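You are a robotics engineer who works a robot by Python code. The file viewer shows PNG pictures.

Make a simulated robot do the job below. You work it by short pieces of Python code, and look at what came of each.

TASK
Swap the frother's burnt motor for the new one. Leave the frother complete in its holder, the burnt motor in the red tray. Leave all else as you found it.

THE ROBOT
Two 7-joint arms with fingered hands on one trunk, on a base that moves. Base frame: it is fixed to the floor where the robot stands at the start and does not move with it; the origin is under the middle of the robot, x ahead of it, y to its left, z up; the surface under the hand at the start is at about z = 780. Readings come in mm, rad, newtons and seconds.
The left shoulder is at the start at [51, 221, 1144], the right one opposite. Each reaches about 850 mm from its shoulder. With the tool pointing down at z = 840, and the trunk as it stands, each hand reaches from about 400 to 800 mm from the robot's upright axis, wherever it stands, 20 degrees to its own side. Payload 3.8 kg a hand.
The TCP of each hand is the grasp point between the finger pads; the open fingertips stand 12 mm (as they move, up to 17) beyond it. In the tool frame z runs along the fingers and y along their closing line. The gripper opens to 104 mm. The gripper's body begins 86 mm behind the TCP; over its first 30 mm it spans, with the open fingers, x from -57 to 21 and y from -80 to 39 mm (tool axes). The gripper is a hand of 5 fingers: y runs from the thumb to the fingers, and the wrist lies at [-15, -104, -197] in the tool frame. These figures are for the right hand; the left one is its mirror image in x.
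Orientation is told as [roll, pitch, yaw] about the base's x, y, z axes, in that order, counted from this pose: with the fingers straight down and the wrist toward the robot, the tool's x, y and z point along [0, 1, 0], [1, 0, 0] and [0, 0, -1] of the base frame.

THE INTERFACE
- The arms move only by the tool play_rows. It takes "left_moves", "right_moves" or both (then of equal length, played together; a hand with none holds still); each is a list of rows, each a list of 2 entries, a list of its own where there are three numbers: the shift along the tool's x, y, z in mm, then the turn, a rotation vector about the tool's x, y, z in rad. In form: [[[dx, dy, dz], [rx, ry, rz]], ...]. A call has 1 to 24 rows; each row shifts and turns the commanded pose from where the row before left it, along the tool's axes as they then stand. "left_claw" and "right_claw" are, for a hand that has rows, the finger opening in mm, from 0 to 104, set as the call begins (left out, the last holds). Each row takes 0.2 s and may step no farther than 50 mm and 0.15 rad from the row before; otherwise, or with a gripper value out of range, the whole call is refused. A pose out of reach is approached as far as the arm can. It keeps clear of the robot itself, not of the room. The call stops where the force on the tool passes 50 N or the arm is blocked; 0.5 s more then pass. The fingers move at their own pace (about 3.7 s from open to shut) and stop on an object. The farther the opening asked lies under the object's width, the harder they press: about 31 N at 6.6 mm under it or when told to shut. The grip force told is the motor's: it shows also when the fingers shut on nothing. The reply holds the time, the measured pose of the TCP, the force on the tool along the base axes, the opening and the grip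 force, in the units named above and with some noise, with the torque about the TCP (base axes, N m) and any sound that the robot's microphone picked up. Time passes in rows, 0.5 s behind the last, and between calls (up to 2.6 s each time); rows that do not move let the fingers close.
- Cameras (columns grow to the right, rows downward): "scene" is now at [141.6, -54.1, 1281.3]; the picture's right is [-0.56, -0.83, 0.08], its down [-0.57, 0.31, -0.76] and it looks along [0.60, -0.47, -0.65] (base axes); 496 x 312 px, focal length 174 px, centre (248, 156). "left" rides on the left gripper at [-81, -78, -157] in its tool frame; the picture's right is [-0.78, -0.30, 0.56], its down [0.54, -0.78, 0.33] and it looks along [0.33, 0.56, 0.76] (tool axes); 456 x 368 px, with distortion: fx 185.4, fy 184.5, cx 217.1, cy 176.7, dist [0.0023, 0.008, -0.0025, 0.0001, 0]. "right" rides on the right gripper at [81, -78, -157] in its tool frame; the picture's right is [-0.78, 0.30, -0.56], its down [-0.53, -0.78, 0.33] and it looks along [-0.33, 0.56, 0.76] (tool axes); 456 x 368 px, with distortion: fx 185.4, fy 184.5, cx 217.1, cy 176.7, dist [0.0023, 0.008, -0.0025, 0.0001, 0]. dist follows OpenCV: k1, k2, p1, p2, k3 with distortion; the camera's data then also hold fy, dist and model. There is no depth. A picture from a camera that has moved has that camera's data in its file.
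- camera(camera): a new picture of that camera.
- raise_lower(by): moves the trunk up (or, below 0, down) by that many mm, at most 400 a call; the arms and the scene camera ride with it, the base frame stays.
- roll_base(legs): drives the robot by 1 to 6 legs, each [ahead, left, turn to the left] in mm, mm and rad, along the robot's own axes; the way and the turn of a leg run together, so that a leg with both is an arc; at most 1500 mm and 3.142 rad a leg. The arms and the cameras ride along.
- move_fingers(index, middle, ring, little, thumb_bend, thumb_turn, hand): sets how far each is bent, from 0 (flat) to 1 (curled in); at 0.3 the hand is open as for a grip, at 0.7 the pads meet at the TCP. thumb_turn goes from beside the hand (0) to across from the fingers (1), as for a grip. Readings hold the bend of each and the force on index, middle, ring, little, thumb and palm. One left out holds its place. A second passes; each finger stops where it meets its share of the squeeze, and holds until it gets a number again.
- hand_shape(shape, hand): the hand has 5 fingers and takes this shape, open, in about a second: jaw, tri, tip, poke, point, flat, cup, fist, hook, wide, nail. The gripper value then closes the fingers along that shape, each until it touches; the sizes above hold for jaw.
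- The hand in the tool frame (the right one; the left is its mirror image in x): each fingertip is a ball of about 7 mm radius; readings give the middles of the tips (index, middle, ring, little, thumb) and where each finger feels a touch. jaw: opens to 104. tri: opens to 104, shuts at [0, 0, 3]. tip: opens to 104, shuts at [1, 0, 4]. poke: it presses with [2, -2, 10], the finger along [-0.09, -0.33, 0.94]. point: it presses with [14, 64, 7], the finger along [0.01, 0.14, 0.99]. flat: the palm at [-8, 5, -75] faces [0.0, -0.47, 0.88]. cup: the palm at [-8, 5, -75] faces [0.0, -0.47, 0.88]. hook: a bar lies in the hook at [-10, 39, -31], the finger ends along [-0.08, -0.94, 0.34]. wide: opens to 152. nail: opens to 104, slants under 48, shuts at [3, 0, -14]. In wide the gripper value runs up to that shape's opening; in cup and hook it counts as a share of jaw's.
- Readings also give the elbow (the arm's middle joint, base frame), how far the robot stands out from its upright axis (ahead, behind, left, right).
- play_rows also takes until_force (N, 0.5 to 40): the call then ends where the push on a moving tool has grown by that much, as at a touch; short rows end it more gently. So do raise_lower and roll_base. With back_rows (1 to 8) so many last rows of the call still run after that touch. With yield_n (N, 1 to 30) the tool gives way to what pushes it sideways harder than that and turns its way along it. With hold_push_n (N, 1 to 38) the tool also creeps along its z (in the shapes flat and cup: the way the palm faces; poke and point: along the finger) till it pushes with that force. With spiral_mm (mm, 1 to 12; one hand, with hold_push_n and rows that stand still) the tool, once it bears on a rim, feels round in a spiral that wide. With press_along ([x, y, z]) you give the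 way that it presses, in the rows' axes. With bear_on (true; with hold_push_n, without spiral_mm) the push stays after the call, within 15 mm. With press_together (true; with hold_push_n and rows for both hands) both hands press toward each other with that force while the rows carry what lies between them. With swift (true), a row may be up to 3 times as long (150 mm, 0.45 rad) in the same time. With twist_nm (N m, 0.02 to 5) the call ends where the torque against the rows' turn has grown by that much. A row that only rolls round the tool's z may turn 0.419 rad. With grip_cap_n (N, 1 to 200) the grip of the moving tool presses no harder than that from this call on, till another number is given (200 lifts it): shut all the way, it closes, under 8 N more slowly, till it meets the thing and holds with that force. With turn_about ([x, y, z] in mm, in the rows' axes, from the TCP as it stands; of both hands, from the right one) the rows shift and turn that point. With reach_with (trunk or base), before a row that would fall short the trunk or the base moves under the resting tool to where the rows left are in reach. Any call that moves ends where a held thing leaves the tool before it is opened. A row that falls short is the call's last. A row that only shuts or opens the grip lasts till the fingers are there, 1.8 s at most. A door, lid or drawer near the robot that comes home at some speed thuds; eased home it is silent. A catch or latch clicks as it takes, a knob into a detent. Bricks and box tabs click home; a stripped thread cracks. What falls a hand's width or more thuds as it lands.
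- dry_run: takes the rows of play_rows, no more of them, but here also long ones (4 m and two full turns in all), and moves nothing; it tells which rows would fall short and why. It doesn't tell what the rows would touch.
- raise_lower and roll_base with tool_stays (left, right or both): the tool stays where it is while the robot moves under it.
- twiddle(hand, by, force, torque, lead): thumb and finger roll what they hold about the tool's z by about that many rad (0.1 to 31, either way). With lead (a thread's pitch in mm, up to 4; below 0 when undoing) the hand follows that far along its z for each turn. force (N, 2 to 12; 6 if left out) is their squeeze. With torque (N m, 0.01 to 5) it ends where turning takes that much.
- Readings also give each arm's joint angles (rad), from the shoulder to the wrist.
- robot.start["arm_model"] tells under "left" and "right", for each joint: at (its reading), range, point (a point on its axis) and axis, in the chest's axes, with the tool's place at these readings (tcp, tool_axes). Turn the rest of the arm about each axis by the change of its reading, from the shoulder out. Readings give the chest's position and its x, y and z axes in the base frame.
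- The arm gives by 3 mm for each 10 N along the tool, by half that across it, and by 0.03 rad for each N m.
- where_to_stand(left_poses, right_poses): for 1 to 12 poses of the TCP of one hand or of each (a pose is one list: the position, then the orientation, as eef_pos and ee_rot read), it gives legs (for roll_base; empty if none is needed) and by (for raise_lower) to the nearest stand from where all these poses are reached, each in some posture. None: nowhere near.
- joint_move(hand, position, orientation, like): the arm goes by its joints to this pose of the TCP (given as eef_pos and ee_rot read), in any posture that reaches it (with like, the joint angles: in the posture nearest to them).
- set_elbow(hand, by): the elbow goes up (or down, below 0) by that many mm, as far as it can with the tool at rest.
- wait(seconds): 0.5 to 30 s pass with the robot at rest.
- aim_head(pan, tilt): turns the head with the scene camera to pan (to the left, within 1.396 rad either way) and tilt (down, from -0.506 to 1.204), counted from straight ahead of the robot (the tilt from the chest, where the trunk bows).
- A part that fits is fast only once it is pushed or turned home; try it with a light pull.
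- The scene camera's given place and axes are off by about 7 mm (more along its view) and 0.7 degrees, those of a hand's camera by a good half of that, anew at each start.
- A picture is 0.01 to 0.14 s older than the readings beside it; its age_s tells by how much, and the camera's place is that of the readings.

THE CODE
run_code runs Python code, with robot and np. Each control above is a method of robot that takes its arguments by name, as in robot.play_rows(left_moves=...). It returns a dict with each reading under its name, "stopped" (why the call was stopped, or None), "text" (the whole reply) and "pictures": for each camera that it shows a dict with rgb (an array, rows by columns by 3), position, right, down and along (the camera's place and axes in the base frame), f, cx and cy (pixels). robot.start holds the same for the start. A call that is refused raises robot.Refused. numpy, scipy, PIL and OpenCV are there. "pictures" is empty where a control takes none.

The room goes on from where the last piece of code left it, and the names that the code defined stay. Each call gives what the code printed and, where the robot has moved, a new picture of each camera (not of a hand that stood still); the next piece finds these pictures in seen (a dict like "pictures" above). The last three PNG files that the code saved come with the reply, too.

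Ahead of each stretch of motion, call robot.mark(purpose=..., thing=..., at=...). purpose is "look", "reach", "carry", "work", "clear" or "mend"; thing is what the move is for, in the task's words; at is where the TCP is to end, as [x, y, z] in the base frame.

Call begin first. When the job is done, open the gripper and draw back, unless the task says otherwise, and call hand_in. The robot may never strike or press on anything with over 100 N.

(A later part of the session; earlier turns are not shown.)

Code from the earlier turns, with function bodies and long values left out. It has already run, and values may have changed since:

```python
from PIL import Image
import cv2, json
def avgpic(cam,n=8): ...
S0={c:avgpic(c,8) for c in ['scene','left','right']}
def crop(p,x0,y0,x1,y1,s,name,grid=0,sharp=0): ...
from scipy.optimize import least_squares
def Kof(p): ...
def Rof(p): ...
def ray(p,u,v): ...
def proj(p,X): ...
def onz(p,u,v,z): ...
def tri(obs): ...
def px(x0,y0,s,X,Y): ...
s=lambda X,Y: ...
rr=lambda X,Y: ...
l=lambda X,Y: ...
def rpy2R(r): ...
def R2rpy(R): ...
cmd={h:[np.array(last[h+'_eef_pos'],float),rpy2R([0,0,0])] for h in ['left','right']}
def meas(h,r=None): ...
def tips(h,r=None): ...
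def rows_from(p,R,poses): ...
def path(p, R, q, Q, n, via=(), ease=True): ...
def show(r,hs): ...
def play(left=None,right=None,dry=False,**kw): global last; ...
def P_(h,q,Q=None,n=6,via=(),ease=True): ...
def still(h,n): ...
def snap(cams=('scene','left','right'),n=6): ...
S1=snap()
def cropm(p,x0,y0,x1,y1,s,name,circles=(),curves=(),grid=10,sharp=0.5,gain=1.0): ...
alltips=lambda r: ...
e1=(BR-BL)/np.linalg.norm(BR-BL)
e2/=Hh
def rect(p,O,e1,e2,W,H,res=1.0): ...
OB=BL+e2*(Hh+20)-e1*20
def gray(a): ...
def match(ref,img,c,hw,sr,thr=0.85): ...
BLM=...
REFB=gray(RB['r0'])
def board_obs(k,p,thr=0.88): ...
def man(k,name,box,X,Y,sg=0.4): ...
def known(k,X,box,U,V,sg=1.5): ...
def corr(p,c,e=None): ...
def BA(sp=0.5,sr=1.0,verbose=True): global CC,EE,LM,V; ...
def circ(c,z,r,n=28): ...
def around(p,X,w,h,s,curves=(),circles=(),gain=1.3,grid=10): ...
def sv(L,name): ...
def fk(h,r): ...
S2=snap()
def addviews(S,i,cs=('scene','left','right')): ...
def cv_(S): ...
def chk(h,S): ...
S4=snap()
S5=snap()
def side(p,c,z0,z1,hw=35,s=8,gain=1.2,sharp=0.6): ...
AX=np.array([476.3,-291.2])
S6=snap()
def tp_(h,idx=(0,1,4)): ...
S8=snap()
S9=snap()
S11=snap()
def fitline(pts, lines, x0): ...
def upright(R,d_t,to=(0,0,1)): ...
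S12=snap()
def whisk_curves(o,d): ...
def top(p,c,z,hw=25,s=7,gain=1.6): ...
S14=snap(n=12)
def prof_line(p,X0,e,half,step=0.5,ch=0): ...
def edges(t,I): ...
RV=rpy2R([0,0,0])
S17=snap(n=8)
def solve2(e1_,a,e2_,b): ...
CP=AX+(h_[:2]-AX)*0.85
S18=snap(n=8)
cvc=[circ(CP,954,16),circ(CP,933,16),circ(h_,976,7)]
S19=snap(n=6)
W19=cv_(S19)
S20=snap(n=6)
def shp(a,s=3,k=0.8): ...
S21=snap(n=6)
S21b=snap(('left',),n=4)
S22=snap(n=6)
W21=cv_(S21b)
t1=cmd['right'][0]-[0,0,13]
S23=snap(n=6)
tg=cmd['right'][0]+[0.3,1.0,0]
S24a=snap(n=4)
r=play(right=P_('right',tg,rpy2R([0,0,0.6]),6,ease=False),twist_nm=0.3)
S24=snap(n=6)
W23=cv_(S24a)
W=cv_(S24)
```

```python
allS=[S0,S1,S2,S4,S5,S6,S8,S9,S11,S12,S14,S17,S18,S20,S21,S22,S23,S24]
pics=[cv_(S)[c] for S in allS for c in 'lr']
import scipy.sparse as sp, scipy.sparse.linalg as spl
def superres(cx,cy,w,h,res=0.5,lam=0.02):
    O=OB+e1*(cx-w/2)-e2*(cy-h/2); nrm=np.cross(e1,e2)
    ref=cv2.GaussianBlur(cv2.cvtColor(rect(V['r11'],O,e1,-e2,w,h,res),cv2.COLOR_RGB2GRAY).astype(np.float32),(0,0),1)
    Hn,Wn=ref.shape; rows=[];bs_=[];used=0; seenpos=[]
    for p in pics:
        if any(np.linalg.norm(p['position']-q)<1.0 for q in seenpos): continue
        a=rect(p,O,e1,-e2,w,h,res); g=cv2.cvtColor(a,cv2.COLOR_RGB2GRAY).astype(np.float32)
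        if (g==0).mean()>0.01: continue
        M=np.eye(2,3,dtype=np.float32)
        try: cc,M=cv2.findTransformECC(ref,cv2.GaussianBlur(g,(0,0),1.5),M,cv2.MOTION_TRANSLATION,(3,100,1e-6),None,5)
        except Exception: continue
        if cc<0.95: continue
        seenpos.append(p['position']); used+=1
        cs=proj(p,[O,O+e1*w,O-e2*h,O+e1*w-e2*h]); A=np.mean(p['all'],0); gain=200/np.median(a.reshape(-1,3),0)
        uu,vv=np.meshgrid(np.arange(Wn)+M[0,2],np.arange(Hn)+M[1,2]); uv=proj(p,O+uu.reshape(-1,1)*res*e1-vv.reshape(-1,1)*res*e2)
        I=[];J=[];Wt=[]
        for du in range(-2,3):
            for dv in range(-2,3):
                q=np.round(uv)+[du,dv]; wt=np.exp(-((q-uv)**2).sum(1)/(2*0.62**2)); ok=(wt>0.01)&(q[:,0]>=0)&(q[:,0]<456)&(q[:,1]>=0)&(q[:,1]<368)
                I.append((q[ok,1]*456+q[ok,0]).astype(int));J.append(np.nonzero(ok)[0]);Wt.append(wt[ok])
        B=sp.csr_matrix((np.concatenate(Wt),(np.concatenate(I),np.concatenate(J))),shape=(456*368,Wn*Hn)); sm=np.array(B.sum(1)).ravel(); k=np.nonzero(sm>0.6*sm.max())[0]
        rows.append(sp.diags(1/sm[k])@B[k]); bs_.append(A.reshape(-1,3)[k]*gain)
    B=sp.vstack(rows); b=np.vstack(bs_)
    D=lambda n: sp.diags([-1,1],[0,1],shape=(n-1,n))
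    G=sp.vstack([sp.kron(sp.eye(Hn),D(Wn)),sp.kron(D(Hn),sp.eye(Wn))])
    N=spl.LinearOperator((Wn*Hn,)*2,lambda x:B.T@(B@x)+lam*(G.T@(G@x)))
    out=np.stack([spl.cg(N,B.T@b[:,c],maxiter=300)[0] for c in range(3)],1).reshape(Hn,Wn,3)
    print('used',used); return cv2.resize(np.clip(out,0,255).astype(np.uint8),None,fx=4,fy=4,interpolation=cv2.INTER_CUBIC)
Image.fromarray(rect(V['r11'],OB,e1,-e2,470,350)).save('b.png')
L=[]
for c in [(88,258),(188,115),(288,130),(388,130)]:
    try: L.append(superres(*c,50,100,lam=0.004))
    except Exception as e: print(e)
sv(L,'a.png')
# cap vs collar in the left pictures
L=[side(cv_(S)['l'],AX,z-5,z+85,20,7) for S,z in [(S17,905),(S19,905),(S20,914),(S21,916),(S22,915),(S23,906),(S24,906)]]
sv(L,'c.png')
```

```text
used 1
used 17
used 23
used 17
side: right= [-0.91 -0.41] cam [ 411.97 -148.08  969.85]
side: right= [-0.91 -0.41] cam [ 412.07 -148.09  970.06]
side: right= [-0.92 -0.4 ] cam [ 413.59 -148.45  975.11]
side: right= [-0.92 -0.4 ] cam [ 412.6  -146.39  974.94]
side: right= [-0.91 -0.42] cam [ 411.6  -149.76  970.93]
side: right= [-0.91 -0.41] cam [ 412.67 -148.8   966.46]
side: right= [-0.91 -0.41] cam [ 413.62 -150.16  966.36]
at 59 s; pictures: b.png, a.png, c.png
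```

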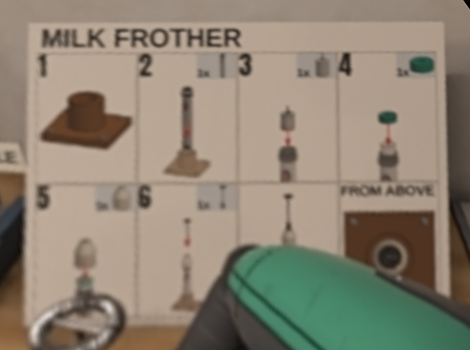

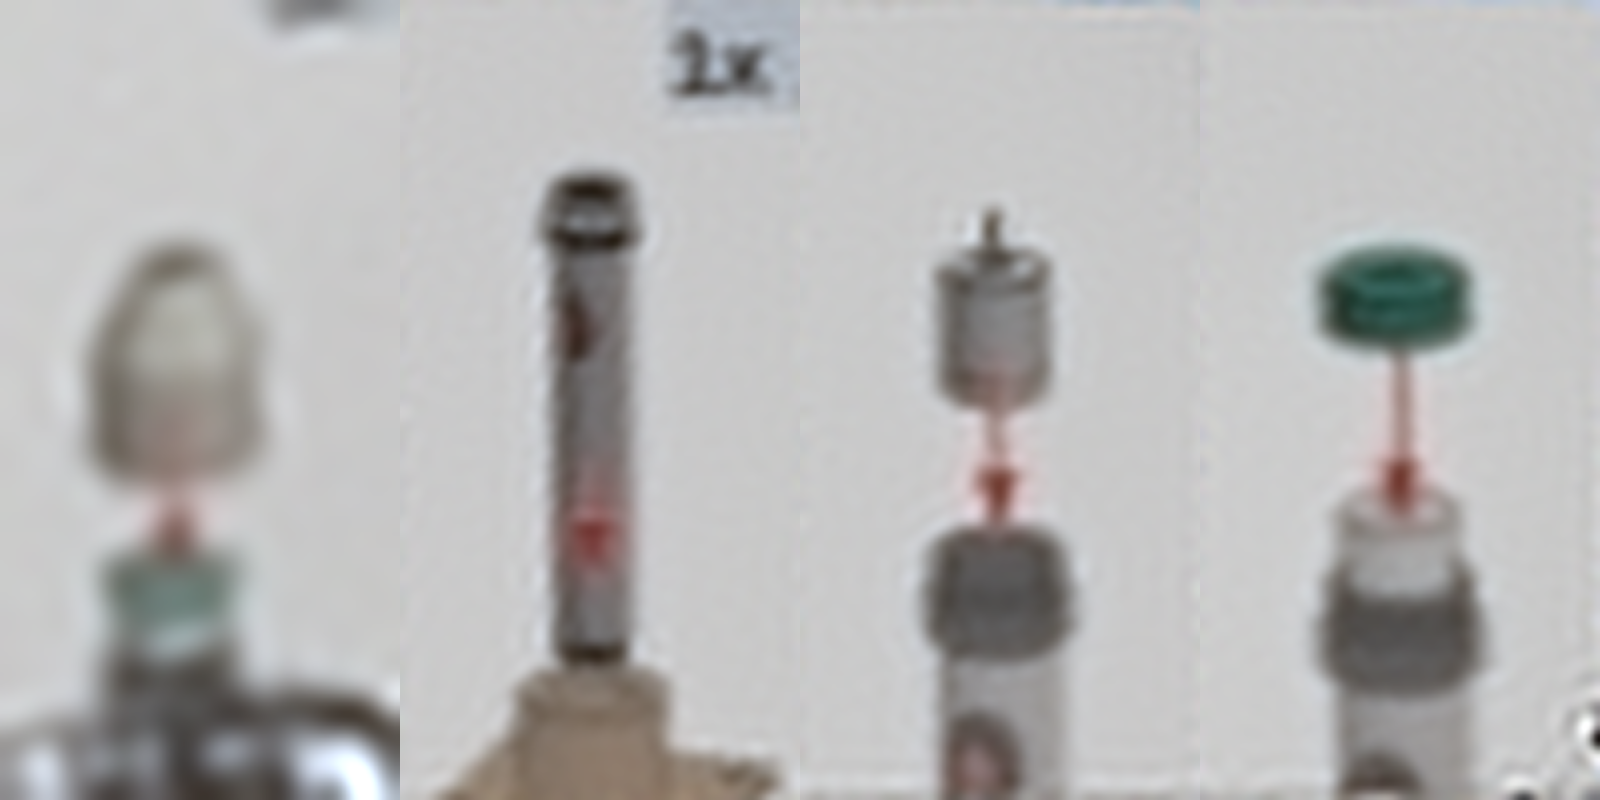

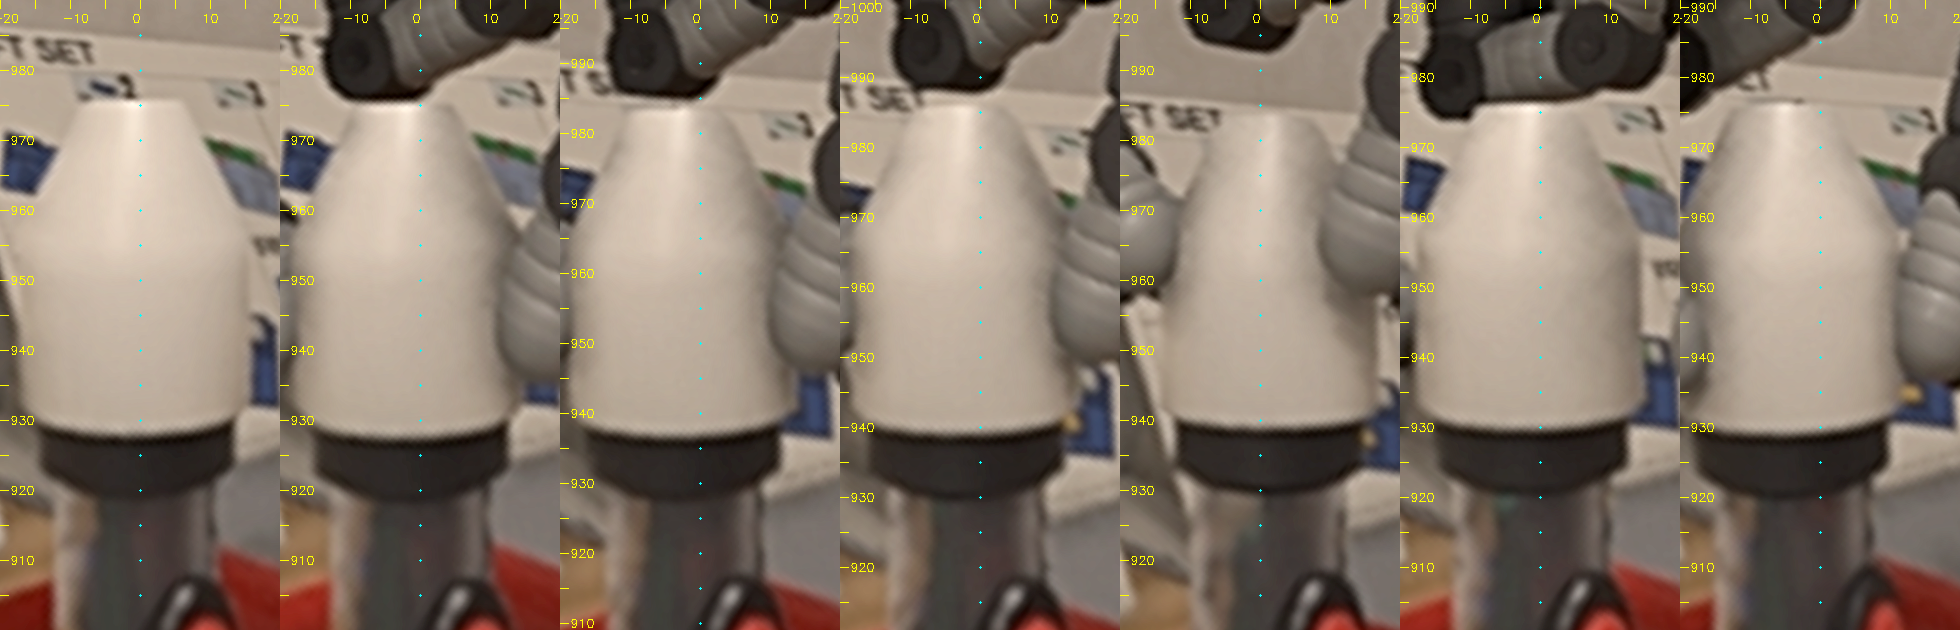

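```python
tg=cmd['right'][0].copy()
robot.mark(purpose='work',thing="frother's cap",at=[float(x) for x in tg])
r=play(left=still('left',4),right=still('right',4),grip_cap_n=200)
r=play(right=P_('right',tg,rpy2R([0,0,0.9]),4,ease=False),twist_nm=0.3)
S25=snap(n=6); W24=W; W=cv_(S25); chk('right',S25); chk('left',S25); show(r,['left'])
sv([side(W24['l'],AX,840,1030,35,5),side(W['l'],AX,840,1030,35,5),side(W24['r'],AX,840,1030,35,5),side(W['r'],AX,840,1030,35,5)],'a.png')
```

```text
t 60.4 stopped: None
left pos [479.2, -289.0, 858.5] rot [-1.358, -0.005, -0.077] F [6.6, -2.4, 0.6] T [0.11, -0.14, 0.23] w 14.6 gf 31.2 ff [14.8, 17.8, 0.0, 0.1, 27.0, 0.1]
   tips [[-7.6, 13.2, 2.9], [7.7, 14.2, 1.7], [24.6, -4.5, -65.7], [37.2, -4.3, -71.2], [-6.3, -17.7, 3.1]]
right pos [477.5, -287.2, 946.8] rot [-0.001, 0.002, 0.592] F [-1.6, 0.7, 0.4] T [-0.04, 0.0, -0.22] w 22.0 gf 31.0 ff [11.5, 19.2, 0.0, 0.0, 29.9, 0.1]
   tips [[9.0, 17.6, 2.9], [-9.9, 20.1, 3.6], [-25.2, -4.2, -66.7], [-36.9, -6.0, -71.3], [1.4, -17.6, 1.4]]
  > left_mean force: [5.67, -2.35, 1.49]
  > left_touch: [[-6.7, 9.9, 3.5], [7.1, 10.0, 4.2], -, -, [-6.0, -11.6, 2.8]]
  > right_mean force: [-1.21, 1.38, 0.23]
  > right_touch: [[7.2, 14.8, 3.0], [-7.8, 15.7, 3.3], -, -, [1.1, -12.6, 2.3]]
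  > left joints allow a turn about the tool's z of: [1.222, -1.396]
  > right joints allow a turn about the tool's z of: [2.967, -2.967]
t 61.7 stopped: None
right pos [475.0, -287.5, 945.4] rot [0.006, 0.0, 0.904] F [-4.3, 2.9, 0.0] T [0.07, 0.0, -0.01] w 20.2 gf 31.4 ff [13.8, 17.5, 0.0, 0.0, 26.4, 0.0]
   tips [[8.7, 13.9, 3.0], [-8.3, 22.9, 4.6], [-25.2, -4.2, -66.7], [-36.9, -6.0, -71.3], [-9.4, -18.7, 0.6]]
  > left_touch: [[-7.6, 11.0, 2.8], [8.2, 11.1, 2.7], -, -, [-5.1, -10.3, 1.3]]
  > right_touch: [[5.6, 11.8, 2.9], [-7.8, 18.7, 3.8], -, -, [-10.1, -12.2, 1.9]]
  > right joints allow a turn about the tool's z of: [3.142, -2.618]
right cmd [ 475.6 -288.5  945.5] fk [ 474.7  -286.99  946.38] meas [ 475.  -287.5  945.4] cam [ 474.95 -286.52  945.52]
left cmd [ 476.96 -289.4   859.9 ] fk [ 477.84 -290.6   859.71] meas [ 478.  -290.3  859.1] cam [ 478.29 -288.56  859.19]
t 61.7 stopped: None
left pos [478.0, -290.3, 859.1] rot [-1.357, -0.002, -0.08] F [5.6, -4.8, 0.8] T [0.11, -0.07, 0.1] w 13.6 gf 30.7 ff [16.4, 17.4, 0.0, 0.0, 28.2, 0.1]
   tips [[-8.7, 14.8, 4.4], [7.4, 15.3, 4.1], [24.6, -4.5, -65.7], [37.2, -4.3, -71.2], [-5.6, -14.7, 1.9]]
  > left_touch: [[-7.6, 11.0, 2.8], [8.2, 11.1, 2.7], -, -, [-5.1, -10.3, 1.3]]
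  > right_touch: [[5.6, 11.8, 2.9], [-7.8, 18.7, 3.8], -, -, [-10.1, -12.2, 1.9]]
  > right joints allow a turn about the tool's z of: [3.142, -2.618]
side: right= [-0.91 -0.41] cam [ 413.62 -150.16  966.36]
side: right= [-0.92 -0.4 ] cam [ 414.4  -150.36  965.75]
side: right= [-0.22 -0.98] cam [ 368.57 -266.96 1104.6 ]
side: right= [ 0.08 -1.  ] cam [ 365.33 -300.2  1104.38]
at 62 s; pictures: scene, right, a.png
```

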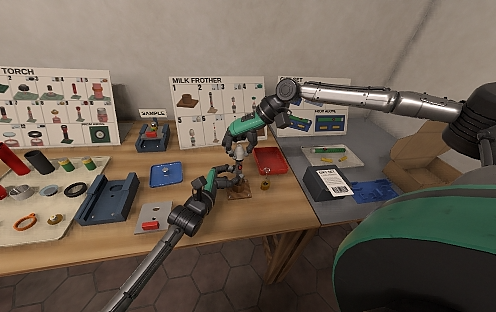

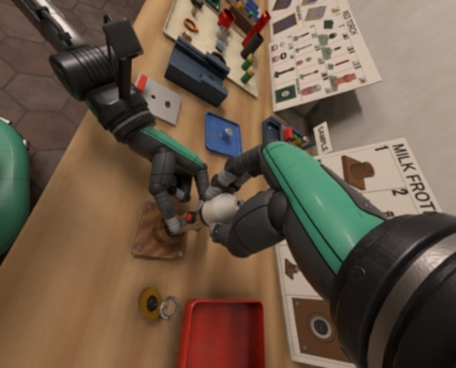

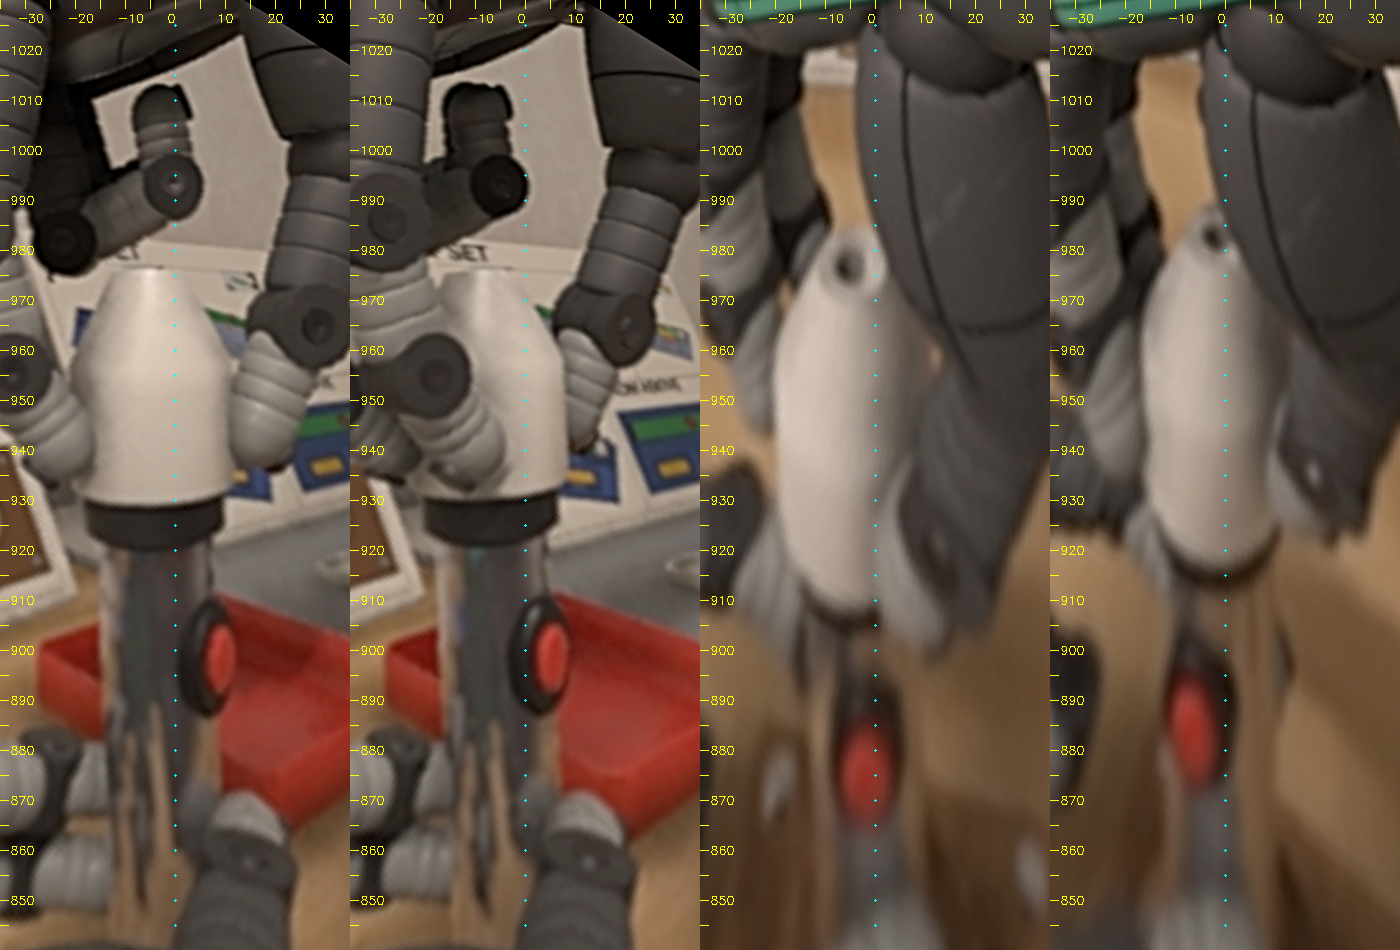

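```python
r=play(right=still('right',1),grip_cap_n=12)
r=play(left=still('left',1),grip_cap_n=24)
S26a=snap(n=6)
tg=cmd['right'][0]+[0,0,1.5]
robot.mark(purpose='work',thing="frother's cap",at=[float(x) for x in tg])
ps=P_('right',tg,rpy2R([0,0,1.95]),8,ease=False)
_=play(right=ps,dry=True)
r=play(right=ps,twist_nm=0.15)
S26=snap(n=6); W25=cv_(S26a); W=cv_(S26); chk('right',S26); chk('left',S26); show(r,['left'])
sv([side(W25['l'],AX,840,1030,35,5),side(W['l'],AX,840,1030,35,5),side(W25['r'],AX,840,1030,35,5),side(W['r'],AX,840,1030,35,5)],'a.png')
```

```text
t 62.4 stopped: None
right pos [476.6, -288.1, 946.6] rot [0.002, 0.001, 0.905] F [-1.1, 1.6, -0.2] T [0.0, 0.03, 0.0] w 22.9 gf 9.6 ff [8.5, 9.0, 0.0, 0.1, 13.2, 0.0]
   tips [[8.8, 17.4, 3.4], [-8.6, 22.2, 3.6], [-25.2, -4.2, -66.7], [-36.9, -6.0, -71.3], [-2.8, -18.8, 1.9]]
  > left_mean force: [4.51, -4.08, 1.15]
  > left_touch: [[-8.1, 10.6, 2.7], [8.2, 10.7, 3.2], -, -, [-4.1, -9.9, 0.8]]
  > right_mean force: [-2.36, 2.04, 0.4]
  > right_touch: [[7.1, 12.7, 3.0], [-7.6, 16.6, 4.3], -, -, [-3.9, -14.2, 3.0]]
  > right joints allow a turn about the tool's z of: [3.142, -2.618]
t 63.1 stopped: None
left pos [476.9, -289.2, 858.7] rot [-1.359, -0.002, -0.085] F [2.2, -2.5, 0.1] T [0.07, -0.04, -0.06] w 14.0 gf 24.7 ff [14.7, 13.3, 0.0, 0.0, 24.6, 0.0]
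   tips [[-9.6, 15.0, 4.4], [9.3, 15.4, 4.3], [24.6, -4.5, -65.7], [37.2, -4.3, -71.2], [-5.1, -14.7, 1.7]]
  > left_mean force: [2.05, -1.93, 1.25]
  > left_touch: [[-9.3, 10.5, 3.2], [8.8, 11.0, 3.1], -, -, [-3.8, -10.0, 0.7]]
  > right_mean force: [-0.8, 1.1, 0.12]
  > right_touch: [[6.7, 14.6, 3.4], [-8.3, 15.6, 4.0], -, -, [-2.3, -14.7, 2.9]]
  > left joints allow a turn about the tool's z of: [1.222, -1.396]
every row is in reach
right fingertips at the last pose, as now bent (base frame): [[462.0, -274.0, 943.0], [477.0, -265.0, 943.0], [501.0, -283.0, 1013.0], [512.0, -279.0, 1018.0], [483.0, -307.0, 944.0]]
t 65.1 stopped: None
right pos [476.5, -288.4, 947.0] rot [-0.001, -0.005, 1.949] F [-0.2, -1.0, -2.1] T [-0.09, -0.01, -0.01] w 25.5 gf 12.1 ff [5.5, 7.0, 0.0, 0.0, 10.8, 0.0]
   tips [[8.9, 17.8, 3.0], [-8.6, 19.6, 2.7], [-25.2, -4.2, -66.7], [-37.2, -4.6, -70.7], [-0.4, -20.2, 3.2]]
  > left_touch: [[-9.4, 10.4, 1.6], [8.8, 11.4, 3.3], -, -, [-4.1, -10.5, 0.6]]
  > right_touch: [[6.6, 14.4, 2.7], [-7.5, 16.3, 3.0], -, -, [-0.2, -15.8, 3.2]]
  > right joints allow a turn about the tool's z of: [4.189, -1.571]
right cmd [ 475.6 -288.5  947. ] fk [ 475.01 -288.19  946.74] meas [ 476.5 -288.4  947. ] cam [ 475.93 -288.82  947.67]
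left cmd [ 476.96 -289.4   859.9 ] fk [ 476.63 -289.62  860.35] meas [ 477.2 -288.7  858.7] cam [ 476.09 -287.    859.72]
t 65.1 stopped: None
left pos [477.2, -288.7, 858.7] rot [-1.362, 0.0, -0.083] F [0.4, 0.1, 0.1] T [0.08, -0.06, 0.01] w 14.5 gf 24.2 ff [13.4, 12.4, 0.0, 0.1, 23.9, 0.0]
   tips [[-9.8, 13.6, 4.5], [8.5, 15.5, 2.1], [24.6, -4.5, -65.7], [37.2, -4.3, -71.2], [-5.1, -14.7, 1.7]]
  > left_touch: [[-9.4, 10.4, 1.6], [8.8, 11.4, 3.3], -, -, [-4.1, -10.5, 0.6]]
  > right_touch: [[6.6, 14.4, 2.7], [-7.5, 16.3, 3.0], -, -, [-0.2, -15.8, 3.2]]
  > right joints allow a turn about the tool's z of: [4.189, -1.571]
side: right= [-0.91 -0.4 ] cam [ 413.37 -148.48  966.15]
side: right= [-0.91 -0.41] cam [ 412.87 -148.08  965.75]
side: right= [ 0.08 -1.  ] cam [ 365.73 -299.79 1106.29]
side: right= [ 0.91 -0.4 ] cam [ 432.   -391.64 1105.6 ]
at 65 s; pictures: scene, right, a.png
```

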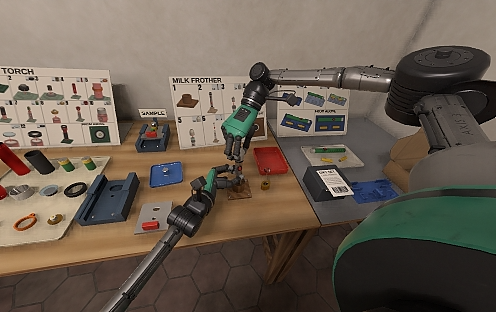

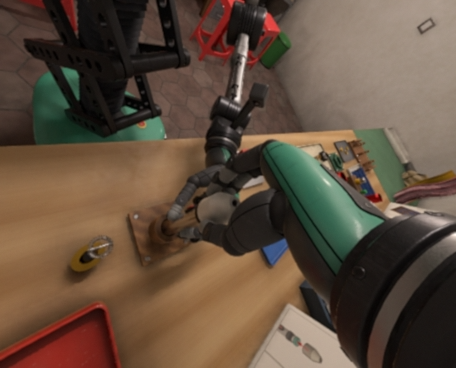

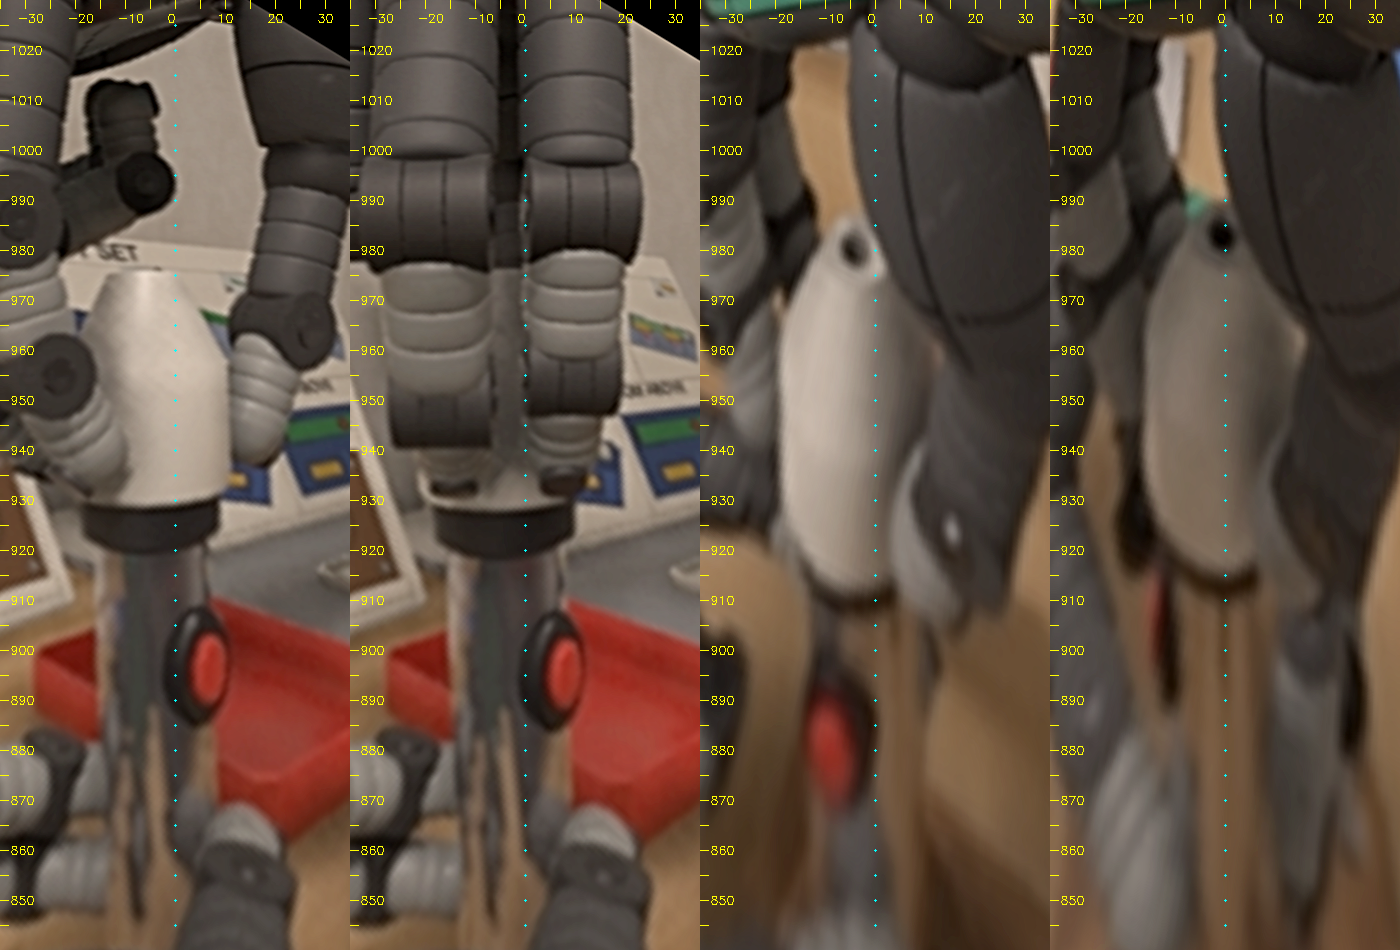

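```python
def yawrows(p0,p1,y0,y1,n,lead=0):
    out=[(np.array(p0,float),rpy2R([0,0,y0]))]*lead
    for i in range(1,n+1):
        u=i/n; s_=0.55*u+0.45*(3*u*u-2*u**3)
        out.append((np.array(p0)*(1-s_)+np.array(p1)*s_,rpy2R([0,0,y0+(y1-y0)*s_])))
    return out
c0=np.array([476.2,-288.5,946.0])
robot.mark(purpose='work',thing="frother's cap",at=[float(x) for x in c0])
ps=yawrows(cmd['right'][0],c0,1.95,-1.2,10,lead=2)
_=play(right=ps,dry=True)
r=play(right=ps,right_claw=44)
S27=snap(n=6); W=cv_(S27); chk('right',S27); print(r['right_elbow'])
sv([side(W['l'],AX,840,1030,35,5),side(W['r'],AX,840,1030,35,5)],'a.png')
sv([around(W['r'],[*CP,950],90,90,8,[circ(c0,954,16),circ(c0,933,16),circ(c0,976,7)],tp_('right'))],'b.png')
```

```text
every row is in reach
right fingertips at the last pose, as now bent (base frame): [[492.0, -302.0, 943.0], [476.0, -310.0, 943.0], [452.0, -293.0, 1012.0], [440.0, -297.0, 1017.0], [469.0, -270.0, 943.0]]
t 69.2 stopped: None
right pos [477.1, -288.3, 946.8] rot [0.0, 0.004, -1.197] F [0.4, -0.6, 0.2] T [-0.03, 0.02, -0.01] w 43.5 gf 0.1 ff [0.0, 0.0, 0.1, 0.0, 0.0, 0.0]
   tips [[9.1, 28.2, 3.9], [-8.7, 29.7, 2.9], [-24.7, -6.8, -55.4], [-36.4, -8.7, -63.0], [-0.4, -29.8, 3.0]]
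  > left_touch: [[-8.7, 10.0, 2.1], [7.1, 10.6, 3.3], -, -, [-4.0, -10.5, 1.7]]
  > right joints allow a turn about the tool's z of: [1.047, -4.712]
right cmd [ 476.2 -288.5  946. ] fk [ 477.55 -288.02  947.59] meas [ 477.1 -288.3  946.8] cam [ 476.35 -288.31  946.19]
[220.7, -422.6, 1267.9]
side: right= [-0.91 -0.41] cam [ 412.47 -148.08  965.85]
side: right= [-0.92  0.4 ] cam [ 521.1  -187.06 1104.9 ]
box (171, 163, 8)
at 69 s; pictures: scene, right, a.png, b.png
```

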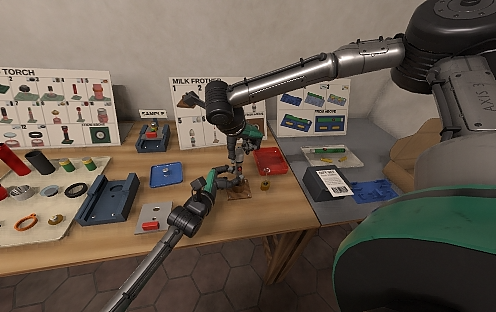

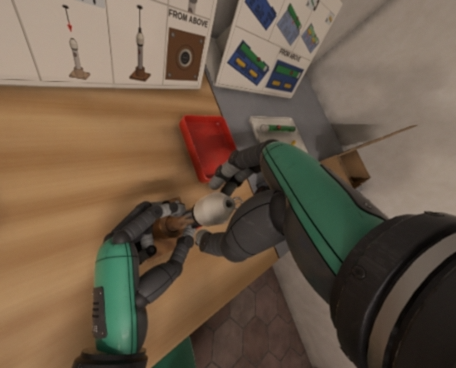

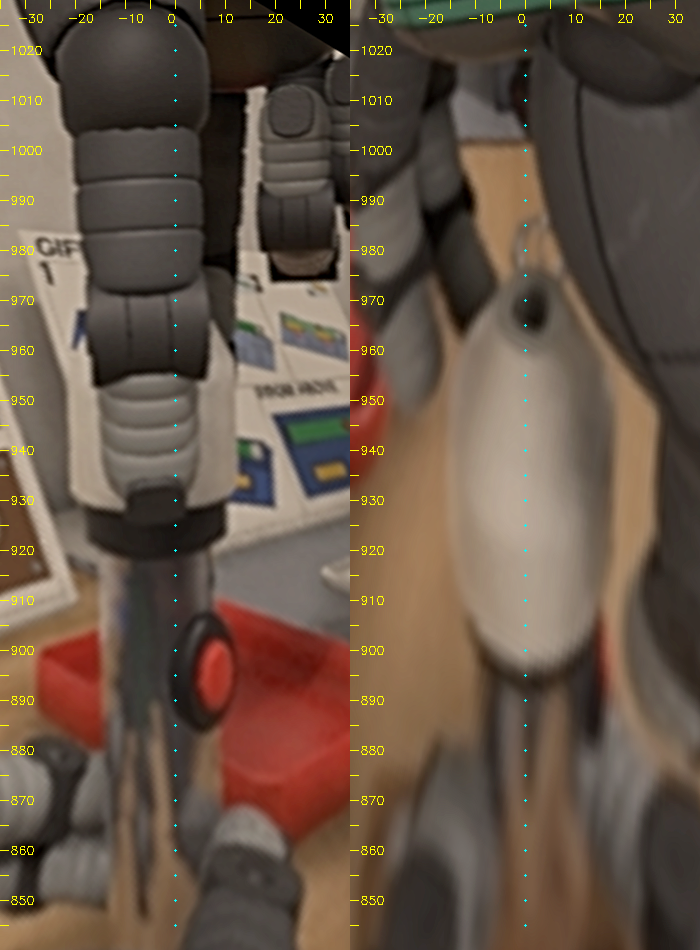

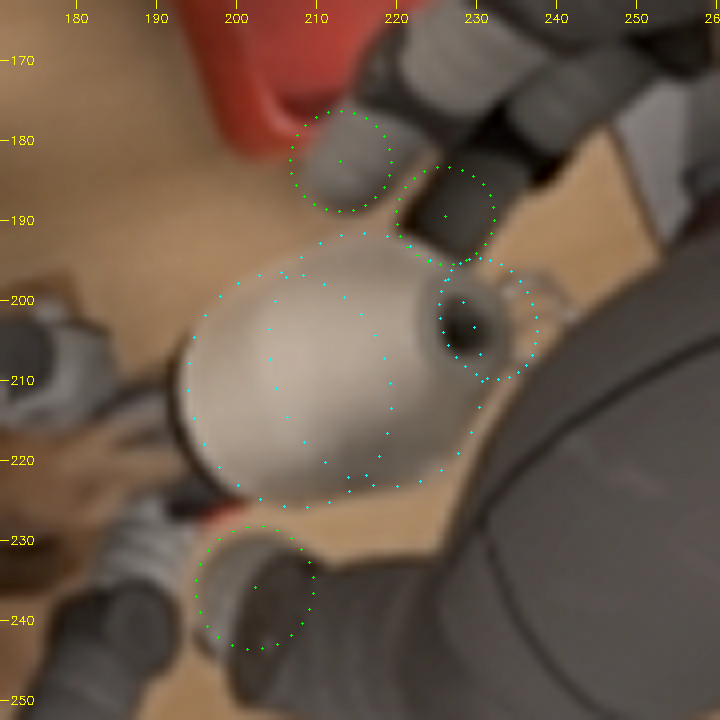

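```python
for n,X,Y in [('FL',62,340),('FR',374,471),('BR',580,186)]: man('r12',n,(95,163,7),X,Y,0.3)
for n,X,Y in [('FL',793,355),('FR',1101,478),('BR',1291,152)]: man('r14',n,(93,155,7),X-700,Y,0.3)
for n,X,Y in [('FL',108,403),('FR',482,494)]: man('l14',n,(136,203,7),X,Y,0.3)
man('r11','FR',(181,228,7),970-700,381); man('r11','stand',(181,228,7),1266-700,408)
BA(sp=0.7,sr=2.0)
def refine(p,ref=None,verbose=False):
    # re-fit a picture's pose on board landmarks (and on patches of a near reference view)
    ob=[]; g=gray(rect(p,OB,e1,-e2,470,350))
    for c in BLM:
        n='b%d_%d'%c; m=match(REFB,g,c,18,18,0.88)
        if m and n in LM: ob.append((LM[n],proj(p,OB+e1*m[0]-e2*m[1])))
    nb=len(ob)
    for n,refs in [('FL',['l14','r12']),('FR',['l14','r12','r14']),('BR',['r12','r14'])]:
        X=LM[n]; O=X+[20,20,0]; ex,ey=np.array([0,-1.,0]),np.array([-1.,0,0])
        g=gray(rect(p,O,ex,ey,40,40,0.5)); best=None
        for k in refs:
            m=match(gray(rect(V[k],O,ex,ey,40,40,0.5)),g,(40,40),20,12,0.88)
            if m and (best is None or m[2]>best[2]): best=m
        if best: ob.append((X,proj(p,O+ex*best[0]*.5+ey*best[1]*.5)))
    if len(ob)<3: print('refine: few',len(ob)); return p
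    X=np.array([o[0] for o in ob]); U=np.array([o[1] for o in ob])
    f=lambda e:corr(p,np.r_[e,0,0.5,0.5])
    so=least_squares(lambda e:np.r_[((proj(f(e),X)-U)/0.2).ravel(),e/np.array([1,1,1,3,3,3])],np.zeros(6),loss='soft_l1',f_scale=2)
    if verbose: print('refine',nb,len(ob)-nb,so.x,'rms',np.sqrt(np.mean((proj(f(so.x),X)-U)**2)).round(2))
    return f(so.x)
def cvr(S,v=True):
    W=cv_(S)
    for c in 'lr':
        if c in W: W[c]=refine(W[c],verbose=v)
    return W
W=cvr(S27); W17=cvr(S17); W6=cvr(S6)
print((LM['FL']+LM['BR'])/2)
sv([side(W6['l'],AX,840,1030,35,5),side(W17['l'],AX,840,1030,35,5),side(W['l'],AX,840,1030,35,5),side(W['r'],AX,840,1030,35,5)],'a.png')
print(onz(W['r'],*px(171,163,8,463,324),976))
```

```text
{'s0': 0.34, 'l0': 0.28, 'r0': 0.34, 'l1': 0.26, 'l1k': 0.73, 'r1': 0.27, 'r1k': 1.07, 's1': 0.33, 'l2': 0.22, 'l2k': 0.84, 'r2': 0.16, 'r2k': 0.46, 'l5': 0.22, 'r5': 0.16, 'r12': 0.26, 'l14': 0.2, 'r14': 0.31, 'r11': 0.18, 'c': 0.69, 'e': 0.45}
[[ 3.42 -2.8   4.   10.33 -0.45 -6.83  0.29 -0.17  0.11]
 [-2.21  1.89  7.89 -6.39  1.64 -0.53  0.15  0.24  0.15]
 [ 1.44  1.03 -0.37  0.12 -3.7  -3.5   0.11  0.13  0.01]]
[[ 0.08 -0.08  0.04  0.35 -0.02 -0.44]
 [ 0.12  0.06 -0.3   0.65  1.1   0.04]
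 [-0.3   0.06  0.21 -0.44 -0.79 -0.51]
 [ 0.35  0.   -0.11 -0.22  0.38 -0.04]
 [ 0.74 -0.16 -0.16  0.89 -0.18 -1.18]
 [ 0.02 -0.   -0.01  0.2  -0.01  0.04]
 [-0.34 -0.47 -0.04  1.41 -1.6  -0.19]
 [ 0.21 -0.35 -0.3   1.11  0.98 -0.54]
 [-0.38  0.61  0.24 -2.7  -0.42 -0.45]
 [-0.09  0.12  0.08 -0.96  0.11  0.12]
 [ 0.55 -0.23  0.32  1.07  1.75  1.03]
 [ 0.09 -0.04  0.39 -0.38  0.73  0.56]
 [-0.85  0.54  0.1  -1.83 -1.93 -0.01]
 [-0.14  0.13 -0.27  0.08 -0.54  0.54]]
BL [ 518.93 -273.43  792.38] [1.43 1.51 3.77]
BR [ 494.25 -334.65  791.38] [1.07 0.73 1.62]
FL [ 458.65 -247.93  791.01] [0.59 0.66 0.99]
FR [ 433.11 -308.43  790.7 ] [0.58 0.65 0.98]
bat [ 413.95 -721.86  793.29] [1.12 4.92 4.52]
button [ 463.61 -286.    901.37] [0.59 0.53 1.11]
hole1 [532.13 -31.7  787.94] [1.8  1.34 3.62]
hole2 [502.04 -20.17 791.25] [1.06 1.33 2.7 ]
hub [ 476.58 -291.62  981.53] [0.53 0.39 0.87]
motor [667.45 -96.98 810.12] [1.46 1.18 1.84]
pen [ 461.63 -760.87  811.56] [1.38 5.57 4.51]
ring [ 476.07 -291.56 1062.49] [0.58 0.46 0.72]
stand [ 435.8  -383.36  802.87] [0.64 0.8  1.25]
refine 20 2 [ 0.41  0.5   0.05  0.21  0.25 -0.66] rms 0.05
refine 7 0 [-0.53 -0.21 -0.32  2.77 -0.48 -1.5 ] rms 0.09
refine 20 2 [ 0.15 -0.08  0.34 -0.24  0.77  0.58] rms 0.05
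refine 18 0 [-0.4  -0.33  0.67  0.04 -1.78 -1.03] rms 0.08
refine 20 2 [ 0.16  0.21 -0.32  0.45  0.63  1.19] rms 0.05
refine 22 0 [ 0.19 -0.11  0.09 -0.28  0.21 -0.17] rms 0.04
[ 476.45 -291.29  791.2 ]
side: right= [-0.91 -0.41] cam [ 412.32 -148.77  969.68]
side: right= [-0.91 -0.41] cam [ 412.19 -148.98  969.22]
side: right= [-0.91 -0.41] cam [ 411.99 -149.03  965.18]
side: right= [-0.92  0.4 ] cam [ 522.37 -186.33 1104.27]
[ 479.57 -284.47  976.  ]
at 69 s; pictures: a.png
```

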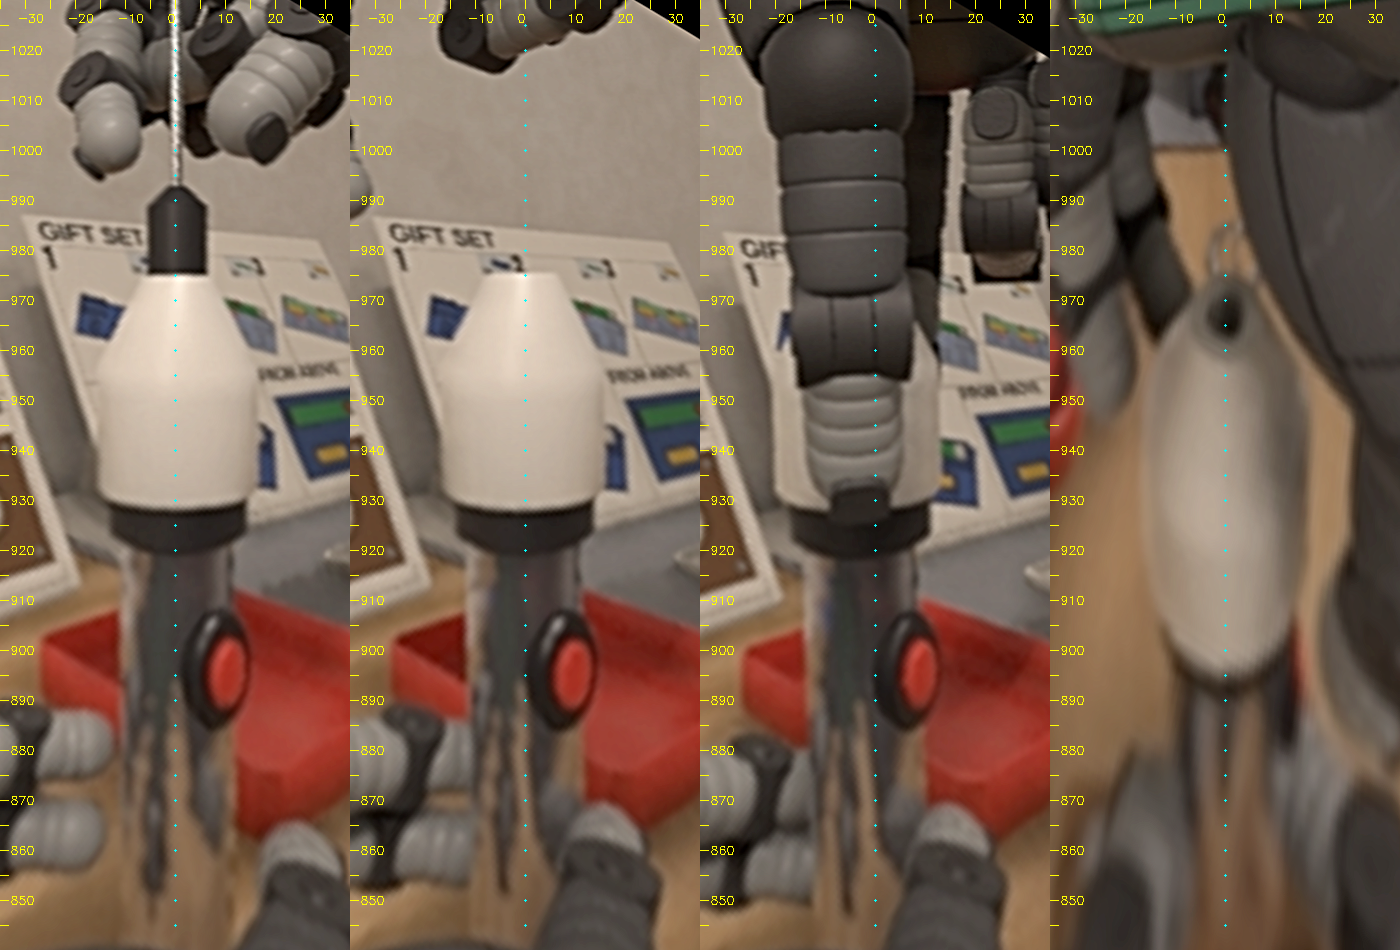

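```python
c1=np.array([475.8,-290.6,949.0])
robot.mark(purpose='work',thing="frother's cap",at=[float(x) for x in c1])
r=play(right=still('right',1),right_claw=0,grip_cap_n=12)
HL1=cmd['left'][0]+[-0.7,-1.6,0]
r=play(right=yawrows(cmd['right'][0],c1,-1.2,1.95,11),left=P_('left',HL1,None,11),twist_nm=0.2)
S28=snap(n=6); W=cvr(S28); chk('right',S28)
sv([side(cvr(S26)['l'],AX,880,1000,30,7),side(W['l'],AX,880,1000,30,7),side(W['r'],AX,880,1000,30,7)],'a.png')
```

```text
t 71.0 stopped: None
right pos [477.1, -286.9, 946.1] rot [-0.002, 0.004, -1.195] F [-0.1, 1.2, -0.6] T [0.0, -0.02, -0.01] w 22.0 gf 12.5 ff [6.8, 4.7, 0.1, 0.1, 11.5, 0.0]
   tips [[8.8, 18.7, 3.3], [-9.4, 17.7, 3.9], [-24.9, -6.9, -61.2], [-35.3, -7.8, -66.5], [0.7, -21.3, 3.3]]
  > left_mean force: [0.79, -1.05, 1.49]
  > left_touch: [[-8.3, 9.6, 2.4], [8.1, 11.4, 2.3], -, -, [-5.4, -10.7, 0.6]]
  > right_mean force: [0.04, 0.24, 0.18]
  > right_touch: [[6.6, 14.8, 3.5], [-6.7, 12.9, 4.3], -, -, [-0.1, -16.7, 3.5]]
  > right joints allow a turn about the tool's z of: [1.047, -4.712]
t 73.6 stopped: None
left pos [475.8, -291.0, 859.4] rot [-1.362, -0.002, -0.083] F [1.8, -1.2, 1.5] T [0.06, -0.12, 0.01] w 15.3 gf 24.4 ff [11.8, 12.1, 0.0, 0.0, 21.1, 0.1]
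   tips [[-8.4, 13.0, 4.2], [8.0, 15.3, 3.7], [24.6, -4.5, -65.7], [37.2, -4.3, -71.2], [-5.1, -16.4, 2.7]]
right pos [477.4, -290.4, 947.1] rot [-0.002, -0.002, 1.951] F [0.5, 0.7, -3.2] T [-0.04, -0.01, 0.0] w 21.9 gf 12.4 ff [7.2, 6.0, 0.0, 0.0, 12.2, 0.1]
   tips [[8.8, 18.7, 3.3], [-8.1, 18.1, 3.9], [-25.1, -5.4, -65.5], [-37.0, -6.7, -70.3], [-0.3, -19.7, 2.1]]
  > left_touch: [[-9.4, 8.5, 2.1], [7.3, 10.4, 3.1], -, -, [-5.2, -12.0, 1.1]]
  > right_touch: [[6.9, 14.6, 3.9], [-6.9, 14.3, 4.4], -, -, [0.2, -15.4, 3.6]]
  > left joints allow a turn about the tool's z of: [1.222, -1.222]
  > right joints allow a turn about the tool's z of: [4.189, -1.571]
refine 19 2 [-0.07  1.06 -0.84  0.58 -0.09  0.04] rms 0.06
refine: few 1
right cmd [ 475.8 -290.6  949. ] fk [ 476.58 -288.48  948.59] meas [ 477.4 -290.4  947.1] cam [ 476.84 -289.8   946.82]
refine 19 2 [ 0.37  0.41  0.22  0.35  0.24 -0.7 ] rms 0.05
refine: few 1
side: right= [-0.91 -0.41] cam [ 412.57 -149.12  965.02]
side: right= [-0.91 -0.42] cam [ 411.7  -150.75  964.88]
side: right= [ 0.92 -0.4 ] cam [ 432.05 -392.67 1104.25]
at 74 s; pictures: scene, right, a.png
```

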